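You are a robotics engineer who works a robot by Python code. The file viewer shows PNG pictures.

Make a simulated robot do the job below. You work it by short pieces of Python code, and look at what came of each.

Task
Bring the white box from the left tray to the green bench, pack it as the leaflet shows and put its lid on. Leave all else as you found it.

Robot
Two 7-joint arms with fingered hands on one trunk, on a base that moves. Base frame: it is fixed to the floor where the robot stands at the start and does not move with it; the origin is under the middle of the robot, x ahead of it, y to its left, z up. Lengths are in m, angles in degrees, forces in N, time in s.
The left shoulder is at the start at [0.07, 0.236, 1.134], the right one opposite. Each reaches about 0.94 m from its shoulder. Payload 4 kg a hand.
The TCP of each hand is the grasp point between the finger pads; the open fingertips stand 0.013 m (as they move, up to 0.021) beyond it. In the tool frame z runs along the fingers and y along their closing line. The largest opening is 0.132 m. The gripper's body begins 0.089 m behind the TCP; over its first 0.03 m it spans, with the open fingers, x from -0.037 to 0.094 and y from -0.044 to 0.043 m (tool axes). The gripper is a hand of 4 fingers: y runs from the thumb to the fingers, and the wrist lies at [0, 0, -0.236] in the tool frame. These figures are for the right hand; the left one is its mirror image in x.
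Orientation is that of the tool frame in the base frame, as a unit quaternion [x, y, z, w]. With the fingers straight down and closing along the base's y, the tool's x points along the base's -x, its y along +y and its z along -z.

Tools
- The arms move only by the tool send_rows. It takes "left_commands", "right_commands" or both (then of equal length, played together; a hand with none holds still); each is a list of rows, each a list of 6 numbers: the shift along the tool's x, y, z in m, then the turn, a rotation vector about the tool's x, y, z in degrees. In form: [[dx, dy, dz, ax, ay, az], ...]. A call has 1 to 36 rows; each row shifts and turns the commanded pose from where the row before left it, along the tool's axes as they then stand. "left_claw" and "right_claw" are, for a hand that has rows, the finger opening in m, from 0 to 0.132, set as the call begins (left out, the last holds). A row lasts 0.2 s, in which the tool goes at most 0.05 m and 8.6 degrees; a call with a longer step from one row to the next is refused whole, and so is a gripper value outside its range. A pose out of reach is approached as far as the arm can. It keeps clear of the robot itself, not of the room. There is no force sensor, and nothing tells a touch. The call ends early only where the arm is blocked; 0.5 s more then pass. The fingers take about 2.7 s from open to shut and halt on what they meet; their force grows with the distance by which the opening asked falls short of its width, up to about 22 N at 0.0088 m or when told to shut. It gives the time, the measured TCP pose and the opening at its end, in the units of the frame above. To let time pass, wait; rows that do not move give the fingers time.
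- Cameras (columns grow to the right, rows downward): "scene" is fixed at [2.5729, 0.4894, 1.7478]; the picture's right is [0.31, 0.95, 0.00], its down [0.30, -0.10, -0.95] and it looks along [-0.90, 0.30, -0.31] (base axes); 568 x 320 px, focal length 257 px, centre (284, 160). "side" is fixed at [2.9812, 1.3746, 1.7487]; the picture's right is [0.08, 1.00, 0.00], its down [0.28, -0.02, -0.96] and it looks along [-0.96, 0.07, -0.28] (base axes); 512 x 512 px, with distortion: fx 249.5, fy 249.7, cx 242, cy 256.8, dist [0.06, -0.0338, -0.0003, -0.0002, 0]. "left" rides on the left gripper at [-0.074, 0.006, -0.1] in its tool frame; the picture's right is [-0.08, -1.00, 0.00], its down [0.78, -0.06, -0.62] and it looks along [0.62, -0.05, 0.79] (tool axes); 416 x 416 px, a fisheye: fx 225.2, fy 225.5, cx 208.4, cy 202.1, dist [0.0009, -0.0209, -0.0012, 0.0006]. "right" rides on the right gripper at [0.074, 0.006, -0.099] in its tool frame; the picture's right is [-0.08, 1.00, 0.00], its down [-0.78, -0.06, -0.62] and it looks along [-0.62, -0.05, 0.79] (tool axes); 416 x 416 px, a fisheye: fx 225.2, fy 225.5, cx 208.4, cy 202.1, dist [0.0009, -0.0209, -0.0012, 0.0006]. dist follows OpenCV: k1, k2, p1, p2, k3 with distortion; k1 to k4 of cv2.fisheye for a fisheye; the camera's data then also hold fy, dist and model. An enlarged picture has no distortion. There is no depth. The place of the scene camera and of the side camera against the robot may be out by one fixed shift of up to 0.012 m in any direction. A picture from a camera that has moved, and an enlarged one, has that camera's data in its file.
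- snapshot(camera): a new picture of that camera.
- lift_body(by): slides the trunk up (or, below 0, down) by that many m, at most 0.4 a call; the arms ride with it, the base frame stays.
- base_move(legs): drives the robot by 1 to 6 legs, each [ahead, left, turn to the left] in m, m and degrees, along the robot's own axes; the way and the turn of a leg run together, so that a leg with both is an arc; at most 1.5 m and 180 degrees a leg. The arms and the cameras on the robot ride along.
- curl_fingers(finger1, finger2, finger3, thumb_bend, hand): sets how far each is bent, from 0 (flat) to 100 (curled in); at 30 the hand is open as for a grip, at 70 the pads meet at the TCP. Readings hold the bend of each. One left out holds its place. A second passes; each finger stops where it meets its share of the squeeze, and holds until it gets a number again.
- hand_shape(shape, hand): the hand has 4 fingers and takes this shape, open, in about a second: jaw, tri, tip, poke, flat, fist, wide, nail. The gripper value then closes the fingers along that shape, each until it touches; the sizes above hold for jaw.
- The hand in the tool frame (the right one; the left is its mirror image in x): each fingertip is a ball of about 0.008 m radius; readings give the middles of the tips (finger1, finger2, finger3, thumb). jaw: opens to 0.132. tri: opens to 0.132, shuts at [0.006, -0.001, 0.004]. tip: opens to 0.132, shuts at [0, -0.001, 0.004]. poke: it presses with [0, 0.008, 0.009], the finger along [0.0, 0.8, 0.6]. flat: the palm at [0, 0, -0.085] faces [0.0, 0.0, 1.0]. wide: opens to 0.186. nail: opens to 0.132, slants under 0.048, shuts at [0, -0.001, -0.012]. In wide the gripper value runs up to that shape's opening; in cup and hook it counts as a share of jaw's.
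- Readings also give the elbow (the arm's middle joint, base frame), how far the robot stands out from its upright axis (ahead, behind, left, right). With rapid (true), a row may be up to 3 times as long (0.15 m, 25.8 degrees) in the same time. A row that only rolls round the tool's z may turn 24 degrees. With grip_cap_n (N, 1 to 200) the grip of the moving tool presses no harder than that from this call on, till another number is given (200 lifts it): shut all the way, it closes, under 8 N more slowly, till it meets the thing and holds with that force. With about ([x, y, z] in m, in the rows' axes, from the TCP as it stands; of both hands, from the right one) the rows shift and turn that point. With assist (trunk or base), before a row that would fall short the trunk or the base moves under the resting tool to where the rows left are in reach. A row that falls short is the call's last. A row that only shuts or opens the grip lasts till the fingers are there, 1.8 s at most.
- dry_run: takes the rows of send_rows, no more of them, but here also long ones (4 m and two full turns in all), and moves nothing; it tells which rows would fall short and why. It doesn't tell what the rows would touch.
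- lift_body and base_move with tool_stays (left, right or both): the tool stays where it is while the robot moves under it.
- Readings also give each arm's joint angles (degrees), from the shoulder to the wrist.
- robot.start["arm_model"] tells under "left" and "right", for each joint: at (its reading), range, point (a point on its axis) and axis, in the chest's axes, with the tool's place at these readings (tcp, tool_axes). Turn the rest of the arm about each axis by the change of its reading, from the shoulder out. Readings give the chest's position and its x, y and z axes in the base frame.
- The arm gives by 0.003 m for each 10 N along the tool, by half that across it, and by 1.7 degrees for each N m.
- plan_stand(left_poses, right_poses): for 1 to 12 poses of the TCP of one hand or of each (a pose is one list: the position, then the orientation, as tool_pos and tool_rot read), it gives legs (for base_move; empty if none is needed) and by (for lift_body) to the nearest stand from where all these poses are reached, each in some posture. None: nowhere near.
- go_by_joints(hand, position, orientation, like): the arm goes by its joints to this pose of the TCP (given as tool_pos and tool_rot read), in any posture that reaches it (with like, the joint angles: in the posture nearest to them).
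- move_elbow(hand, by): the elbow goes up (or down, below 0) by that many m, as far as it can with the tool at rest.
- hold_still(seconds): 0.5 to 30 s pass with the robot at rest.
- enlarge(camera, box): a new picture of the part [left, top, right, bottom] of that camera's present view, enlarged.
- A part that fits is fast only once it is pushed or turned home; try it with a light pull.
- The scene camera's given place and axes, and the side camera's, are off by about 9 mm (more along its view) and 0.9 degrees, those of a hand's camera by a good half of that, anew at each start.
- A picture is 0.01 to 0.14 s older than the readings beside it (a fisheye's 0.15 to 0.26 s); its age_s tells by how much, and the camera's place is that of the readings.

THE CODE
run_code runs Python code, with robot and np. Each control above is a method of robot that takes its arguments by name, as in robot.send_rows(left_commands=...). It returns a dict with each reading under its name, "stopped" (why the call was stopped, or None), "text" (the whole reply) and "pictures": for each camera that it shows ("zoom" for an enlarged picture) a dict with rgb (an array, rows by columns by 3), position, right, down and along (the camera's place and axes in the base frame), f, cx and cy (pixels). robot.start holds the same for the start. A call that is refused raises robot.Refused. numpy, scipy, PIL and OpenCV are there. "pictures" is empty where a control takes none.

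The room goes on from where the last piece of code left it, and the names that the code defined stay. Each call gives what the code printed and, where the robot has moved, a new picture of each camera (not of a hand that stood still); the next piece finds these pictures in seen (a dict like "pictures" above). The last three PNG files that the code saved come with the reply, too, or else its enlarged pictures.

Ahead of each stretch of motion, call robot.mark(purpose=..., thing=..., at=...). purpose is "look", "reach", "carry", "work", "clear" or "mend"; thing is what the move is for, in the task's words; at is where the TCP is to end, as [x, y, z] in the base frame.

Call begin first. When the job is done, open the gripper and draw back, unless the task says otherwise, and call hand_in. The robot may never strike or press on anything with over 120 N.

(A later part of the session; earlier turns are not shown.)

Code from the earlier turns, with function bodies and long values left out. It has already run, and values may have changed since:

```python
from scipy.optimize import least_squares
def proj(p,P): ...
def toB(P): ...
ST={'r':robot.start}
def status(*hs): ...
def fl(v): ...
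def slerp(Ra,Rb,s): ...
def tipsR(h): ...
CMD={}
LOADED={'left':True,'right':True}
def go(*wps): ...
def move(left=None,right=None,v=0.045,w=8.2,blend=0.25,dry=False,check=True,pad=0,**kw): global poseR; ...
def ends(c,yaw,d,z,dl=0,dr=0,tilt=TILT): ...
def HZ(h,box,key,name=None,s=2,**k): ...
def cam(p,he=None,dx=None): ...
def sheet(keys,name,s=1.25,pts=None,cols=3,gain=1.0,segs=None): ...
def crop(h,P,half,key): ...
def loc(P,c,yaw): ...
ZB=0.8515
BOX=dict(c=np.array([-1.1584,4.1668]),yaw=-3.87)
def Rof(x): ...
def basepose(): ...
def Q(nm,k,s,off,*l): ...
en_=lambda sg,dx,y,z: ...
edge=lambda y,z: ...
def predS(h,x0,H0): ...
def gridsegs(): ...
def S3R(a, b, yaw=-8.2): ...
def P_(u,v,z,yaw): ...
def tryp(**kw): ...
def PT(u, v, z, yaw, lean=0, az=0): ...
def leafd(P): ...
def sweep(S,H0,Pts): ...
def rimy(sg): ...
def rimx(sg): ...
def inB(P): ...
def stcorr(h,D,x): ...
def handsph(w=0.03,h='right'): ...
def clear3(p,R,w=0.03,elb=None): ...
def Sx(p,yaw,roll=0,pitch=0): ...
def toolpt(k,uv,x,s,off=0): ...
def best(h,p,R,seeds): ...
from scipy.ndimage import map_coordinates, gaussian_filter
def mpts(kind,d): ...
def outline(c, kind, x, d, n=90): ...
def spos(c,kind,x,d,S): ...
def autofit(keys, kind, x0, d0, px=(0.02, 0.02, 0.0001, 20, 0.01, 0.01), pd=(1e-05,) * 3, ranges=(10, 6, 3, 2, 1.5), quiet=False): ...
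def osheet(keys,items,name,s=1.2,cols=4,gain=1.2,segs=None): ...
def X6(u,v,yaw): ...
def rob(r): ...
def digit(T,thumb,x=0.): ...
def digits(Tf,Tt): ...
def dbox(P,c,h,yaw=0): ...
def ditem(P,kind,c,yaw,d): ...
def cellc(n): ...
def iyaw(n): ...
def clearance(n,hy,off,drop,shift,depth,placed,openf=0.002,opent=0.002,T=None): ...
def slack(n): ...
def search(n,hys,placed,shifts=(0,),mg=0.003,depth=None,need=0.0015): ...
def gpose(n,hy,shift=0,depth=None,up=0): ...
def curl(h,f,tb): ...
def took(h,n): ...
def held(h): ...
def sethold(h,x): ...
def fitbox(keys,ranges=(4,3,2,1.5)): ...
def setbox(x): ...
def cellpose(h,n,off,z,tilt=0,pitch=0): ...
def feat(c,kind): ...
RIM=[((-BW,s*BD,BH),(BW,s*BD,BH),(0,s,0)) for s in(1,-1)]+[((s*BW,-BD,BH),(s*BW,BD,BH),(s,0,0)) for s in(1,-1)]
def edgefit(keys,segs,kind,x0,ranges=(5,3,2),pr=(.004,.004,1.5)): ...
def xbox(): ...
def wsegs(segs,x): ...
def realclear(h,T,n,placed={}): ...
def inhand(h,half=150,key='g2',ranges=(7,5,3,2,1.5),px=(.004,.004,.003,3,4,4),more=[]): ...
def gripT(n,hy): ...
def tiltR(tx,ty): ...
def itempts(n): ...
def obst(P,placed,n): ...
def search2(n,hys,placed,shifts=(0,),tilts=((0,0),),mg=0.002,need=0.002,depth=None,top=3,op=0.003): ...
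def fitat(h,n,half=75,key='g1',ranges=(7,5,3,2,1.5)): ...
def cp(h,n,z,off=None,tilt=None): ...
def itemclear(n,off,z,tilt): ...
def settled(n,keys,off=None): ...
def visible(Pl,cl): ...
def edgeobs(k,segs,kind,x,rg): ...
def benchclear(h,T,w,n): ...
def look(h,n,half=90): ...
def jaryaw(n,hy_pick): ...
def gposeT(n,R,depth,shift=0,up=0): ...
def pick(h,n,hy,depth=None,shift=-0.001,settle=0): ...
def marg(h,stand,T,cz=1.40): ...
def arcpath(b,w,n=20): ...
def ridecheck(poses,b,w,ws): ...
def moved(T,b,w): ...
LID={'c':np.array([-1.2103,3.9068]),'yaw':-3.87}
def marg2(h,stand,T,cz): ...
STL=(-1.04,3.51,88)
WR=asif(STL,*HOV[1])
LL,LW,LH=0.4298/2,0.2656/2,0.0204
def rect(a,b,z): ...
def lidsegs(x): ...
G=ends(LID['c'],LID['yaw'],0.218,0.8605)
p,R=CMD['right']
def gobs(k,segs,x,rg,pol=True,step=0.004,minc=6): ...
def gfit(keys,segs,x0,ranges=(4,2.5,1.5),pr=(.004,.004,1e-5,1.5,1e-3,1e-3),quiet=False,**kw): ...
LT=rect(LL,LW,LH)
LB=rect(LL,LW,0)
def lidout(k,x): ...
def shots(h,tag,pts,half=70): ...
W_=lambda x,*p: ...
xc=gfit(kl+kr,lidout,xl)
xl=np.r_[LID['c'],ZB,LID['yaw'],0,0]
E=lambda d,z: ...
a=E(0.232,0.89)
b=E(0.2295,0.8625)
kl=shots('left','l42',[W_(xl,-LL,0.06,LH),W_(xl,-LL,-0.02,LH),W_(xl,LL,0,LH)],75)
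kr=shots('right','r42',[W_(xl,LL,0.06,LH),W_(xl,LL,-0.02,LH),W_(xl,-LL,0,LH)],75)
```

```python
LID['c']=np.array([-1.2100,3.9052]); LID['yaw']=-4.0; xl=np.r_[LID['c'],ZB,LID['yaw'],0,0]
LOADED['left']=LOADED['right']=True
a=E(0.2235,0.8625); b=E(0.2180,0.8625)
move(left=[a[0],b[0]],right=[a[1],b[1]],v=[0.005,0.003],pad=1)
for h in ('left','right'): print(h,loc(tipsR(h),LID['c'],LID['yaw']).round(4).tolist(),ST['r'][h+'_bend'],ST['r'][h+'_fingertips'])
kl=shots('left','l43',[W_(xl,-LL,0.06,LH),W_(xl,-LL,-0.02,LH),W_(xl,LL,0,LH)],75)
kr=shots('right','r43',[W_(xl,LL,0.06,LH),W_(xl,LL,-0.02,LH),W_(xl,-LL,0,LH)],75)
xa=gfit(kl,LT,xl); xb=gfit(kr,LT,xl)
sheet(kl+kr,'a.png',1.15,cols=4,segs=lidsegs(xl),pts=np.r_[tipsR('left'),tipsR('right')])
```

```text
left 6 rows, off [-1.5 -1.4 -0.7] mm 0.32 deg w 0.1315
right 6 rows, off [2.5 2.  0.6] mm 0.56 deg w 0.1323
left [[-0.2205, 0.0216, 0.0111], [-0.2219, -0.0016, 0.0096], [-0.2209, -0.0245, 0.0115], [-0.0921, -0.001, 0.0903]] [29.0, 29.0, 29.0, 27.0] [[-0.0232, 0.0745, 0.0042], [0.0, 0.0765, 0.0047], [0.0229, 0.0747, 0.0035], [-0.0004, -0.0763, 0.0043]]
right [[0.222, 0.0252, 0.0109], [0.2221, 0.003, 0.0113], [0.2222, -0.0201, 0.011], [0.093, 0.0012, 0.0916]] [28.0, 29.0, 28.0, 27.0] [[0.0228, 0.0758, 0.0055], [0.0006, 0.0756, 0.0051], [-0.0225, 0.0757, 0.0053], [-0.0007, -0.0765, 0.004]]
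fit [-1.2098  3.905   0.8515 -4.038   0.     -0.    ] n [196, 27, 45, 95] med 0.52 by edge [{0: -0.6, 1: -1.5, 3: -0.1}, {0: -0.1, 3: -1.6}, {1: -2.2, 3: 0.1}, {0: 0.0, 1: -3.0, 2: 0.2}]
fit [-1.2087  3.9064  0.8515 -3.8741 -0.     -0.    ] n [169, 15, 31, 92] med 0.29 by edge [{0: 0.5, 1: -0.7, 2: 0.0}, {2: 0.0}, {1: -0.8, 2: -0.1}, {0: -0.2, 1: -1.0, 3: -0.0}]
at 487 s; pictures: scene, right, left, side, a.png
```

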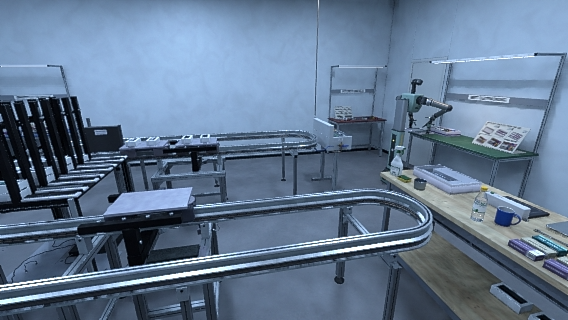

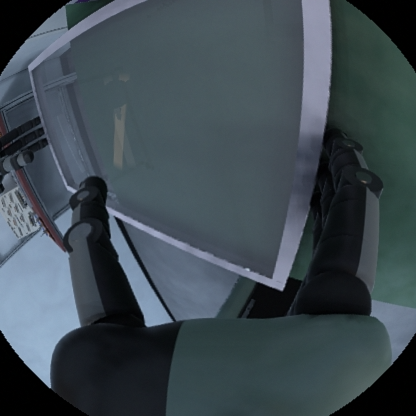

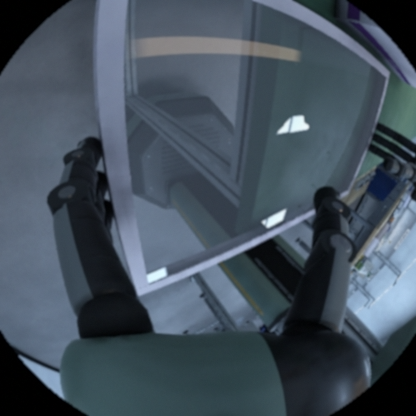

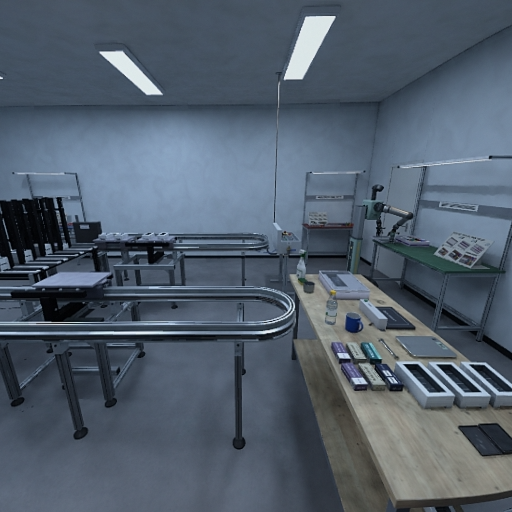

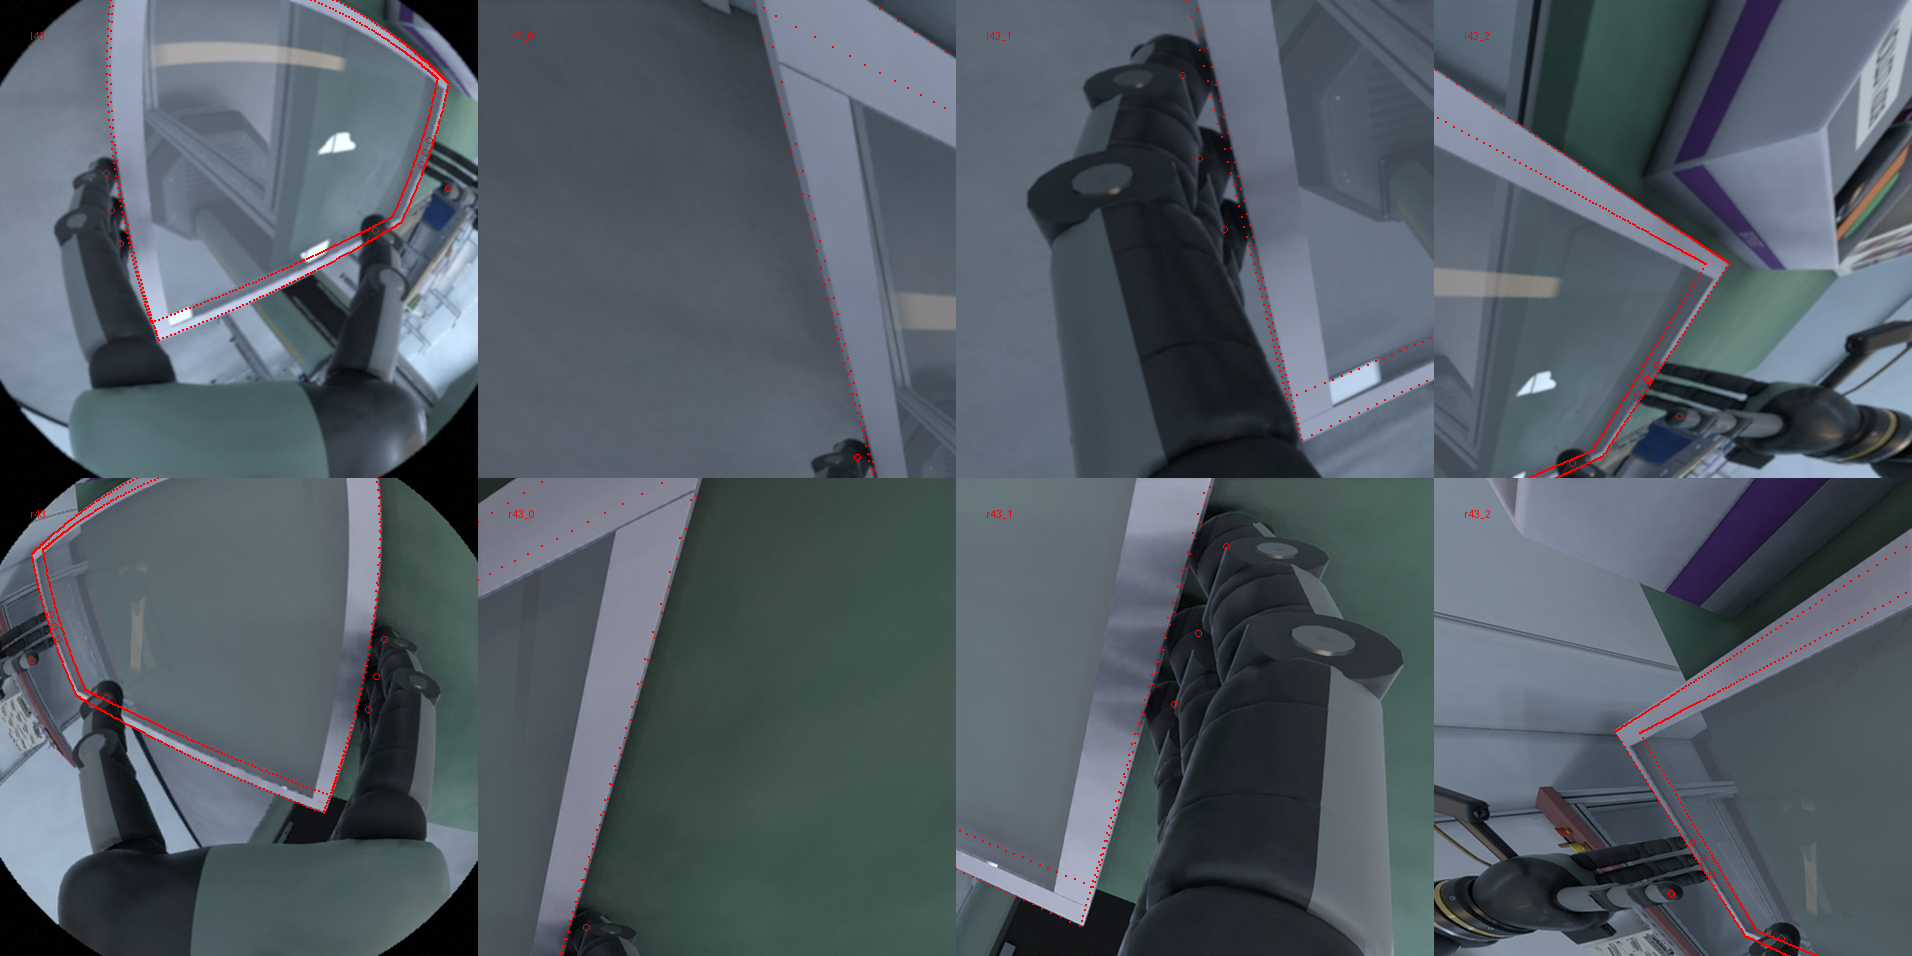

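```python
DS=0.2170
Bx=ends(BOX['c'],BOX['yaw'],DS,0.9215)
robot.mark(purpose='carry',thing='lid',at=fl(toB(Bx[1][0])))
a=E(DS,0.8635); b=E(DS,0.875); c=E(DS,0.962)
move(left=[a[0],b[0],c[0]],right=[a[1],b[1],c[1]],v=[0.002,0.008,0.025])
for h in ('left','right'): print(h,loc(tipsR(h),LID['c'],LID['yaw']).round(4).tolist(),ST['r'][h+'_bend'])
xh=xl+[0,0,0.962-0.8625,0,0,0]
kl=shots('left','l44',[W_(xh,-LL,0.06,LH),W_(xh,-LL,-0.02,LH),W_(xh,LL,0,LH)],75)
kr=shots('right','r44',[W_(xh,LL,0.06,LH),W_(xh,LL,-0.02,LH),W_(xh,-LL,0,LH)],75)
xa=gfit(kl,LT,xh,pr=(.004,.004,.004,1.5,3,1)); xb=gfit(kr,LT,xh,pr=(.004,.004,.004,1.5,3,1))
sheet(kl+kr,'a.png',1.15,cols=4,segs=lidsegs(xh),pts=np.r_[tipsR('left'),tipsR('right')])
```

```text
left 7 rows, off [-3.8  1.1 -0.1] mm 0.93 deg w 0.1318
right 7 rows, off [ 2.9 -0.7 -1.5] mm 0.87 deg w 0.1322
left [[-0.2225, 0.0234, 0.111], [-0.2209, 0.0009, 0.1109], [-0.2224, -0.0229, 0.1116], [-0.0933, 0.0016, 0.1897]] [30.0, 30.0, 29.0, 28.0]
right [[0.2202, 0.023, 0.1104], [0.2209, -0.0001, 0.1093], [0.2204, -0.0239, 0.1102], [0.0923, -0.0014, 0.1886]] [30.0, 30.0, 30.0, 27.0]
fit [-1.21    3.9069  0.9516 -3.5801  0.2272 -1.0793] n [178, 29, 45, 76] med 0.55 by edge [{0: -1.0, 1: -0.0, 3: -0.0}, {0: -0.4, 3: -0.0}, {1: -0.1, 3: -0.1}, {0: 0.2, 1: 0.1, 2: -0.1}]
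fit [-1.2102  3.9056  0.9519 -3.8643  0.3942 -0.5752] n [160, 21, 16, 115] med 0.16 by edge [{0: 0.5, 1: 0.0, 2: -0.0}, {0: -0.1, 2: -0.1}, {1: 0.0, 2: 0.5}, {0: -0.1, 1: -0.9, 3: -0.1}]
at 489 s; pictures: scene, right, left, side, a.png
```

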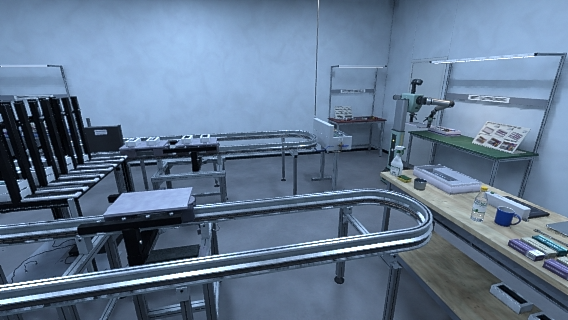

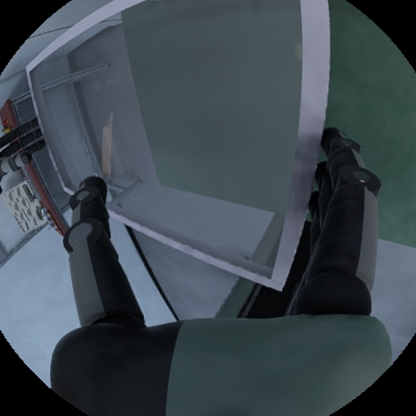

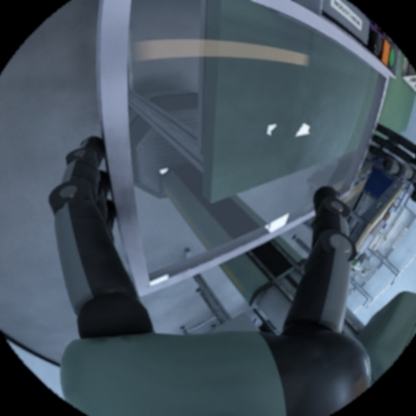

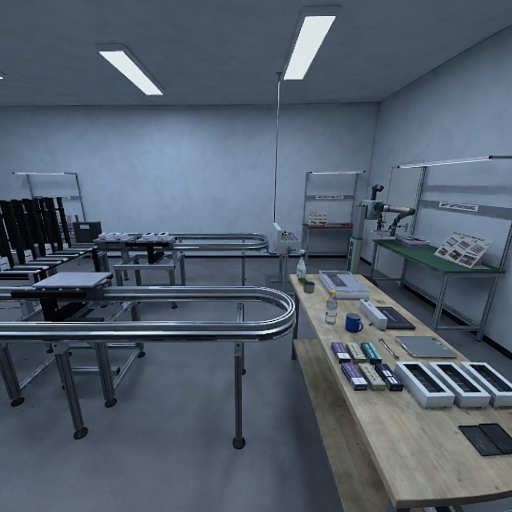

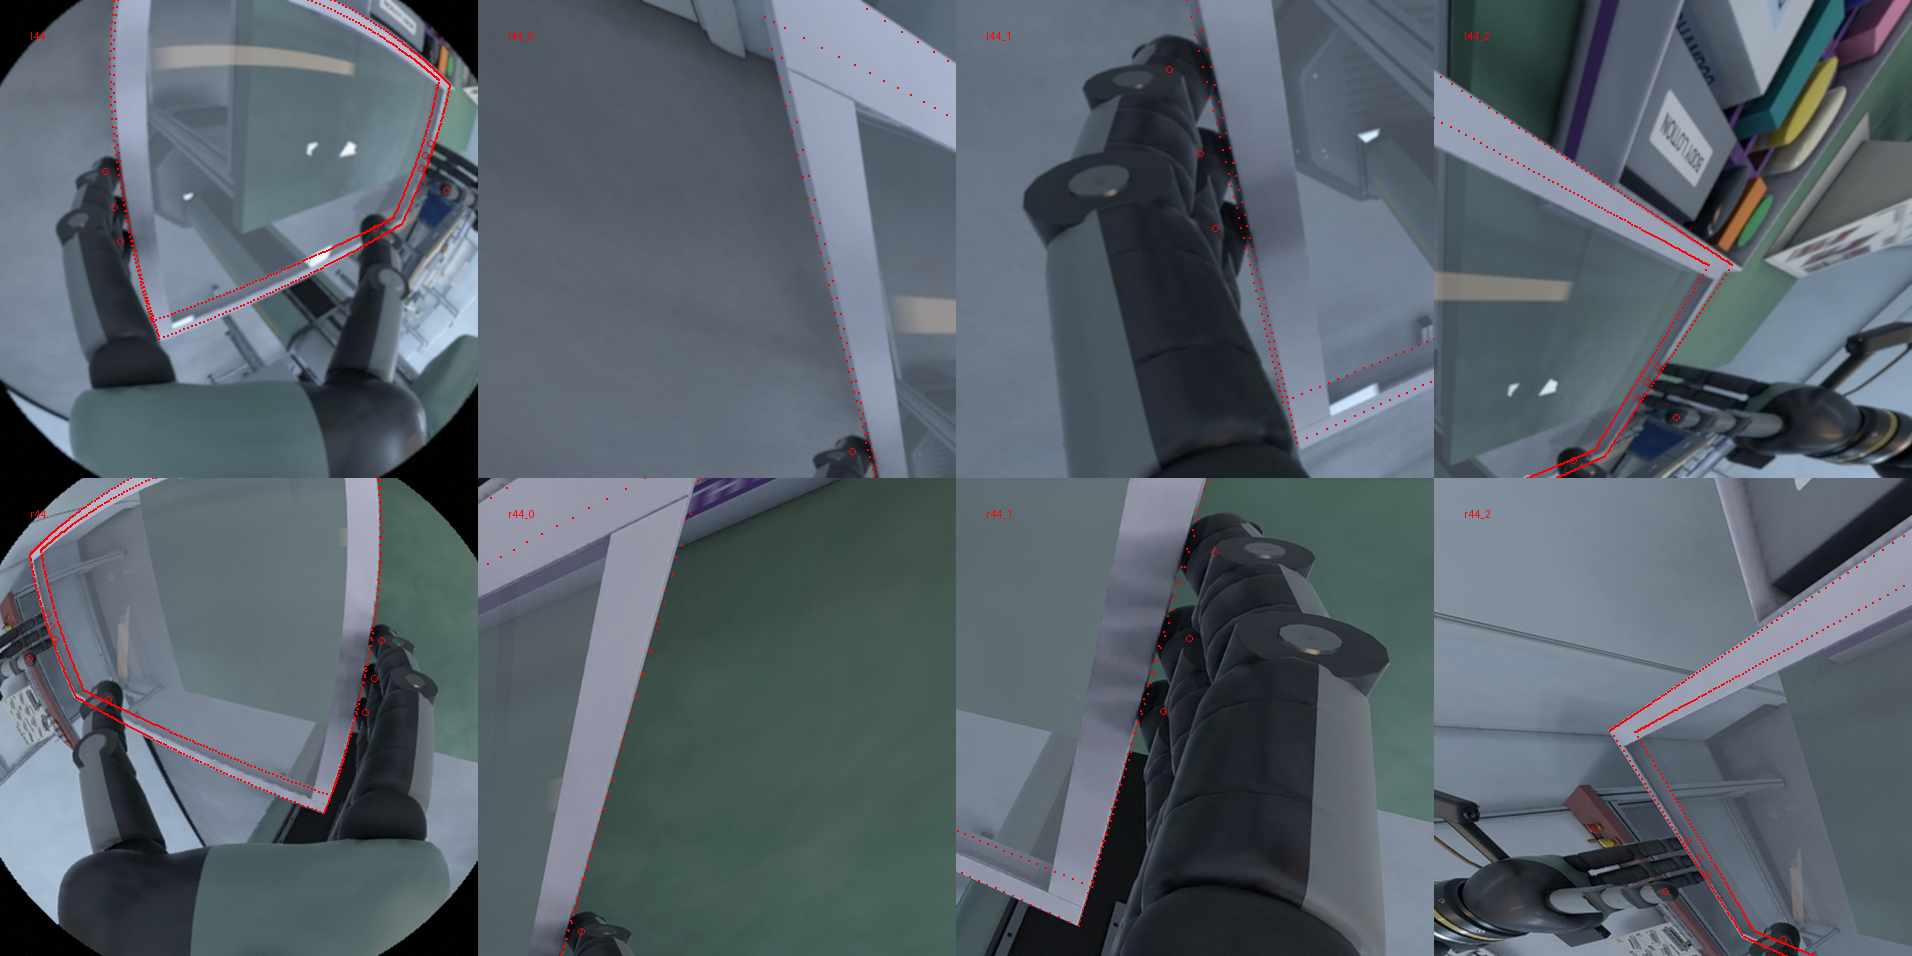

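```python
BOX['c']=np.array([-0.9672,4.1724]); BOX['yaw']=-3.8
TG={'c':BOX['c'].copy(),'yaw':BOX['yaw']}
F=lambda z,d=None:ends(TG['c'],TG['yaw'],DS if d is None else d,z)
a=F(0.962); b=F(0.948)
move(left=[a[0],b[0]],right=[a[1],b[1]],v=[0.03,0.008],blend=0.3)
for h in ('left','right'): print(h,loc(tipsR(h),TG['c'],TG['yaw']).round(4).tolist(),ST['r'][h+'_bend'])
print(status())
xh=np.r_[TG['c'],0.948-0.011,TG['yaw'],0,0]
kl=shots('left','l45',[W_(xh,-LL,0.1,LH),W_(xh,-LL,-0.1,LH),W_(xh,LL,0,LH)],75)
kr=shots('right','r45',[W_(xh,LL,0.1,LH),W_(xh,LL,-0.1,LH),W_(xh,-LL,0,LH)],75)
xa=gfit(kl,LT,xh,pr=(.004,.004,.004,1.5,3,1)); xb=gfit(kr,LT,xh,pr=(.004,.004,.004,1.5,3,1))
sheet(kl+kr,'a.png',1.15,cols=4,segs=wsegs(LT,xh)+wsegs(RIM,xbox()))
```

```text
left 15 rows, off [-3.4  2.3  0.1] mm 0.8 deg w 0.1314
right 15 rows, off [4.6 0.3 0. ] mm 0.75 deg w 0.1318
left [[-0.2219, 0.0251, 0.0971], [-0.2205, 0.0026, 0.097], [-0.2208, -0.0212, 0.0976], [-0.093, 0.0024, 0.176]] [30.0, 30.0, 30.0, 28.0]
right [[0.2219, 0.0237, 0.0977], [0.2224, 0.0006, 0.0966], [0.2214, -0.0226, 0.0964], [0.094, 0.0002, 0.1763]] [30.0, 30.0, 30.0, 28.0]
t 492.7 base(room) [-1.0397  3.511 ] 88.05 chest z 1.4034
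left [-1.1271  4.1851  0.9916] y [-0.8533  0.0579 -0.5181] z [ 0.517  -0.0347 -0.8553] w 0.1314 bend [30.0, 30.0, 30.0, 28.0] 
    q [86.9, 23.0, -115.1, 56.4, -44.4, 35.9, -136.3] elb [-1.3711  3.9187  1.3719]
right [-0.8061  4.1623  0.9915] y [ 0.8524 -0.0602 -0.5193] z [-0.518   0.0368 -0.8546] w 0.1318 bend [30.0, 30.0, 30.0, 28.0] 
    q [89.1, 34.4, -119.6, 61.1, -41.8, 38.7, -138.3] elb [-0.6182  3.8654  1.3842]
None
fit [-0.966   4.173   0.9381 -4.2249  0.4044 -0.3387] n [205, 22, 46, 121] med 0.17 by edge [{0: -0.5, 1: 0.0, 3: -0.1}, {0: 0.1, 3: 0.2}, {1: -0.2, 3: 0.1}, {0: 0.1, 1: -1.1, 2: 1.0}]
fit [-0.966   4.1741  0.9388 -3.9413  0.263  -0.1324] n [197, 23, 45, 120] med 0.16 by edge [{0: 0.4, 1: 0.0, 2: 0.1}, {0: -0.1, 2: -0.2}, {1: -0.0, 2: -0.1}, {0: -0.1, 1: 0.1, 3: 0.0}]
at 493 s; pictures: scene, right, left, side, a.png
```

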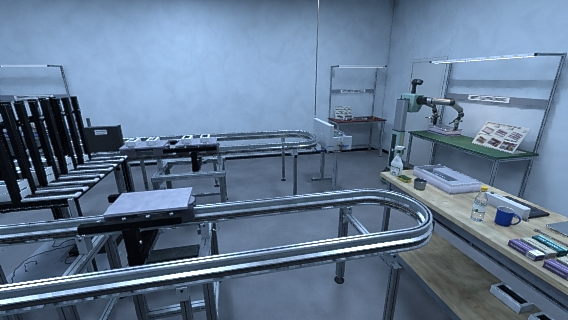

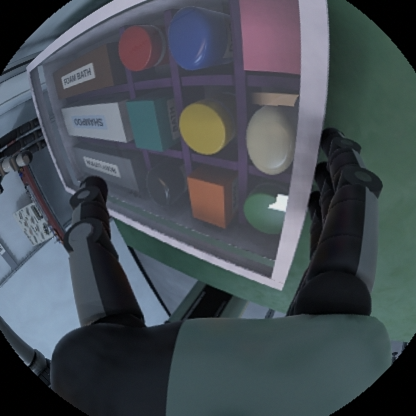

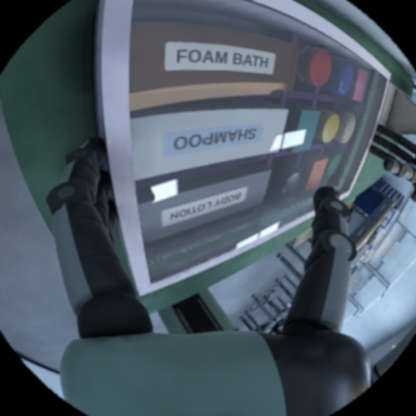

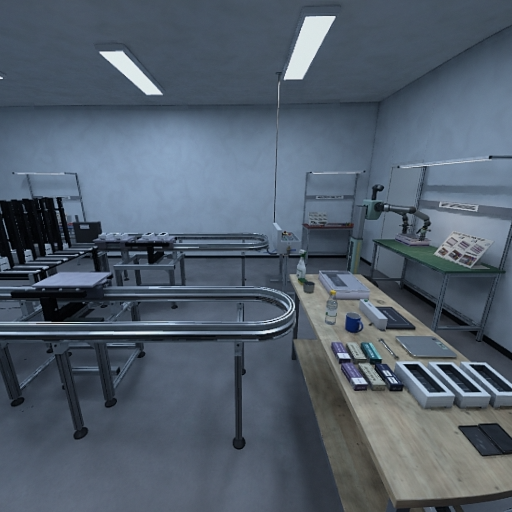

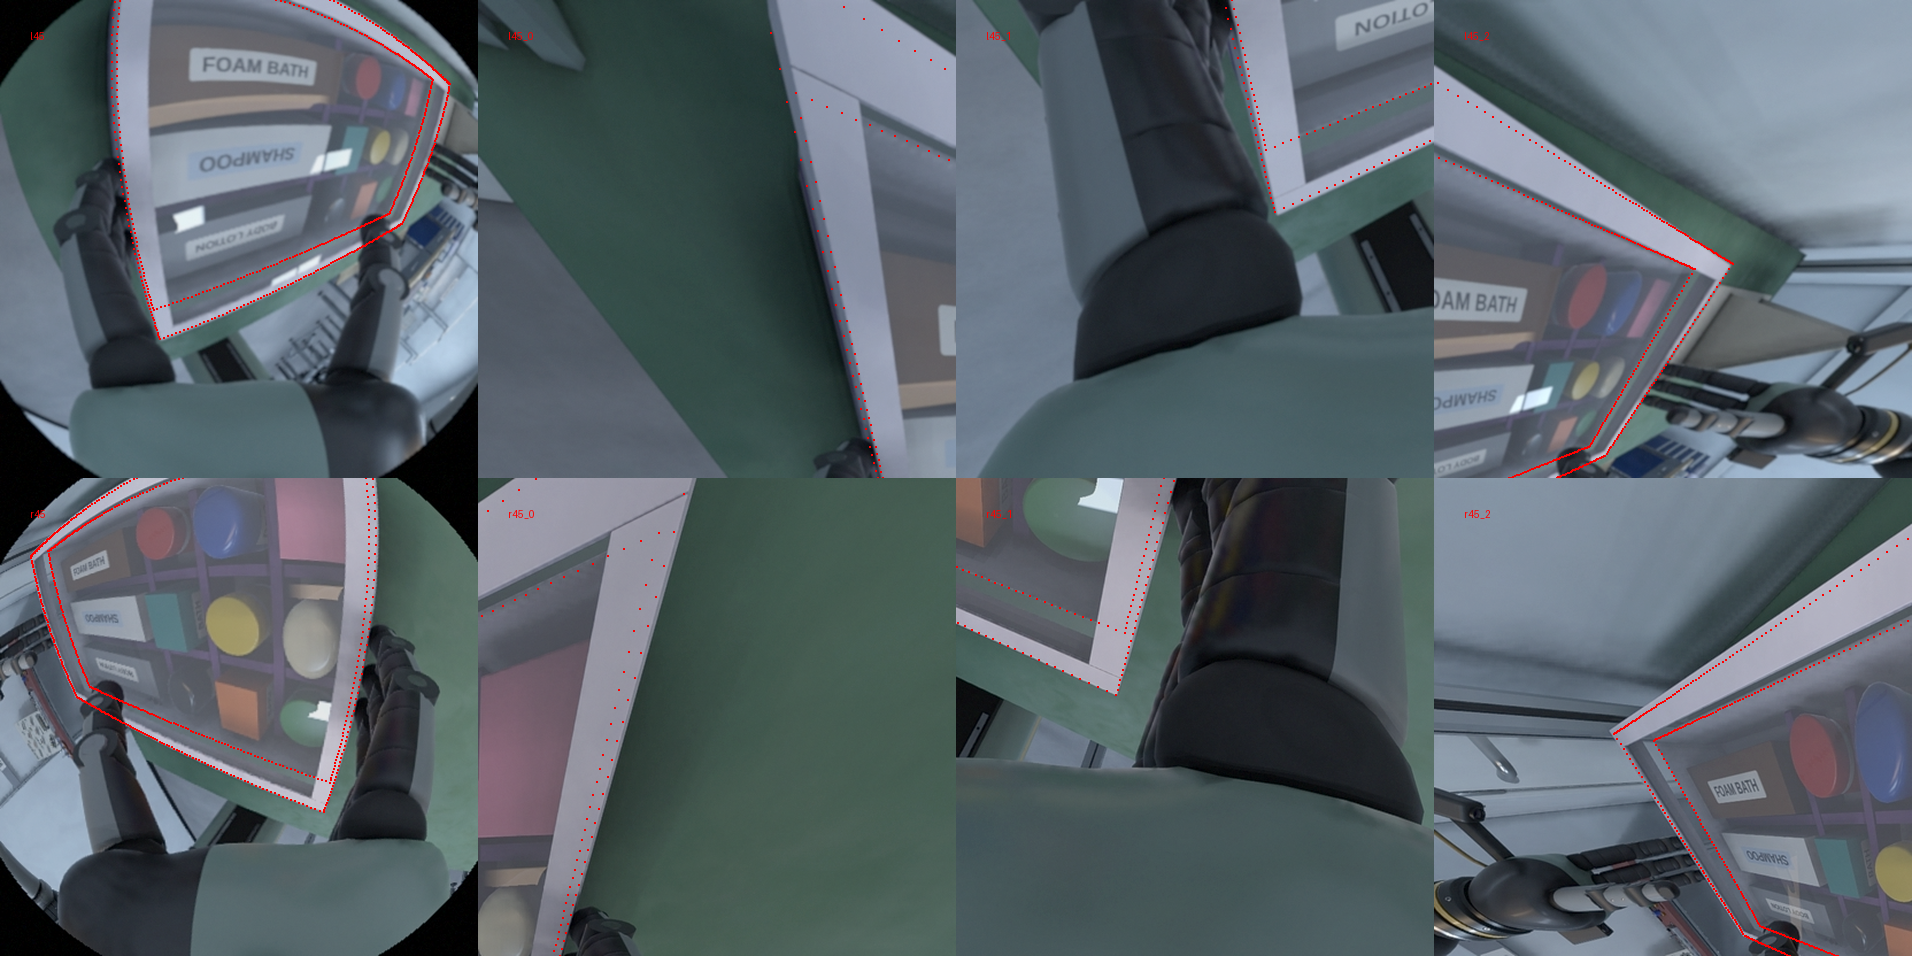

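```python
xb0=xbox()
ptsR=[W_(xb0,0.17,0.128,0.076),W_(xb0,0.17,-0.128,0.076),W_(xb0,-0.21,0.1,0.076),W_(xb0,0.05,-0.128,0.076)]
ptsL=[W_(xb0,-0.17,0.128,0.076),W_(xb0,-0.17,-0.128,0.076),W_(xb0,0.21,0.1,0.076),W_(xb0,-0.05,-0.128,0.076)]
kr2=shots('right','r46',ptsR,35)[1:]; kl2=shots('left','l46',ptsL,35)[1:]
xlid=0.5*(xa+xb)
sheet(kr2,'a.png',2.3,cols=2,segs=wsegs(RIM,xb0)+wsegs(LT,xb))
sheet(kl2,'b.png',2.3,cols=2,segs=wsegs(RIM,xb0)+wsegs(LT,xa))
```

```text
at 493 s; pictures: a.png, b.png
```

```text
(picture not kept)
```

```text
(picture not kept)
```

```python
def cropat(h,P,half,key):
    HZ(h,None,'_f'); u,v=proj(cam('_f'),P)[0]; u=int(round(u)); v=int(round(v)); hh=int(min(half,max(min(u,v,416-u,416-v),12))); u=int(np.clip(u,hh,416-hh)); v=int(np.clip(v,hh,416-hh))
    HZ(h,[u-hh,v-hh,u+hh,v+hh],key); return key
HZ('right',None,'_f'); print(proj(cam('_f'),np.array([W_(xb0,x,0.128,0.076) for x in (0.19,0.15,0.1,0.05,0,-0.1)])).round(0), (cam('_f')['position']-xb0[:3])@Rof(xb0))
HZ('left',None,'_f'); print(proj(cam('_f'),np.array([W_(xb0,-x,0.128,0.076) for x in (0.19,0.15,0.1,0.05,0,-0.1)])).round(0), (cam('_f')['position']-xb0[:3])@Rof(xb0))
kr3=[cropat('right',W_(xb0,x,0.128,0.076),30,'r47_%d'%i) for i,x in enumerate((0.06,-0.04))]+[cropat('right',W_(xb0,-0.21,y,0.076),22,'r47e%d'%i) for i,y in enumerate((0.09,-0.06))]
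kl3=[cropat('left',W_(xb0,-x,0.128,0.076),30,'l47_%d'%i) for i,x in enumerate((0.06,-0.04))]+[cropat('left',W_(xb0,0.21,y,0.076),22,'l47e%d'%i) for i,y in enumerate((0.09,-0.06))]
sheet(kr3,'a.png',2.0,cols=2,segs=wsegs(RIM,xb0)+wsegs(LT,xb),gain=1.3)
sheet(kl3,'b.png',2.0,cols=2,segs=wsegs(RIM,xb0)+wsegs(LT,xa),gain=1.3)
k4=[cropat('left',W_(xb0,-0.21,y,0.0),30,'l47n%d'%i) for i,y in enumerate((0.1,0.06))]
sheet(k4,'c.png',2.2,cols=2,segs=wsegs(rect(0.20975,0.12825,0),xb0)+wsegs(LT+LB,xa),gain=1.8)
```

```text
[[285. -21.]
 [228. -18.]
 [171.  -4.]
 [130.  11.]
 [101.  25.]
 [ 64.  47.]] [0.2212 0.072  0.2285]
[[138. -16.]
 [195. -11.]
 [252.   3.]
 [292.  19.]
 [320.  32.]
 [355.  54.]] [-0.2244  0.0785  0.2249]
at 493 s; pictures: a.png, b.png, c.png
```

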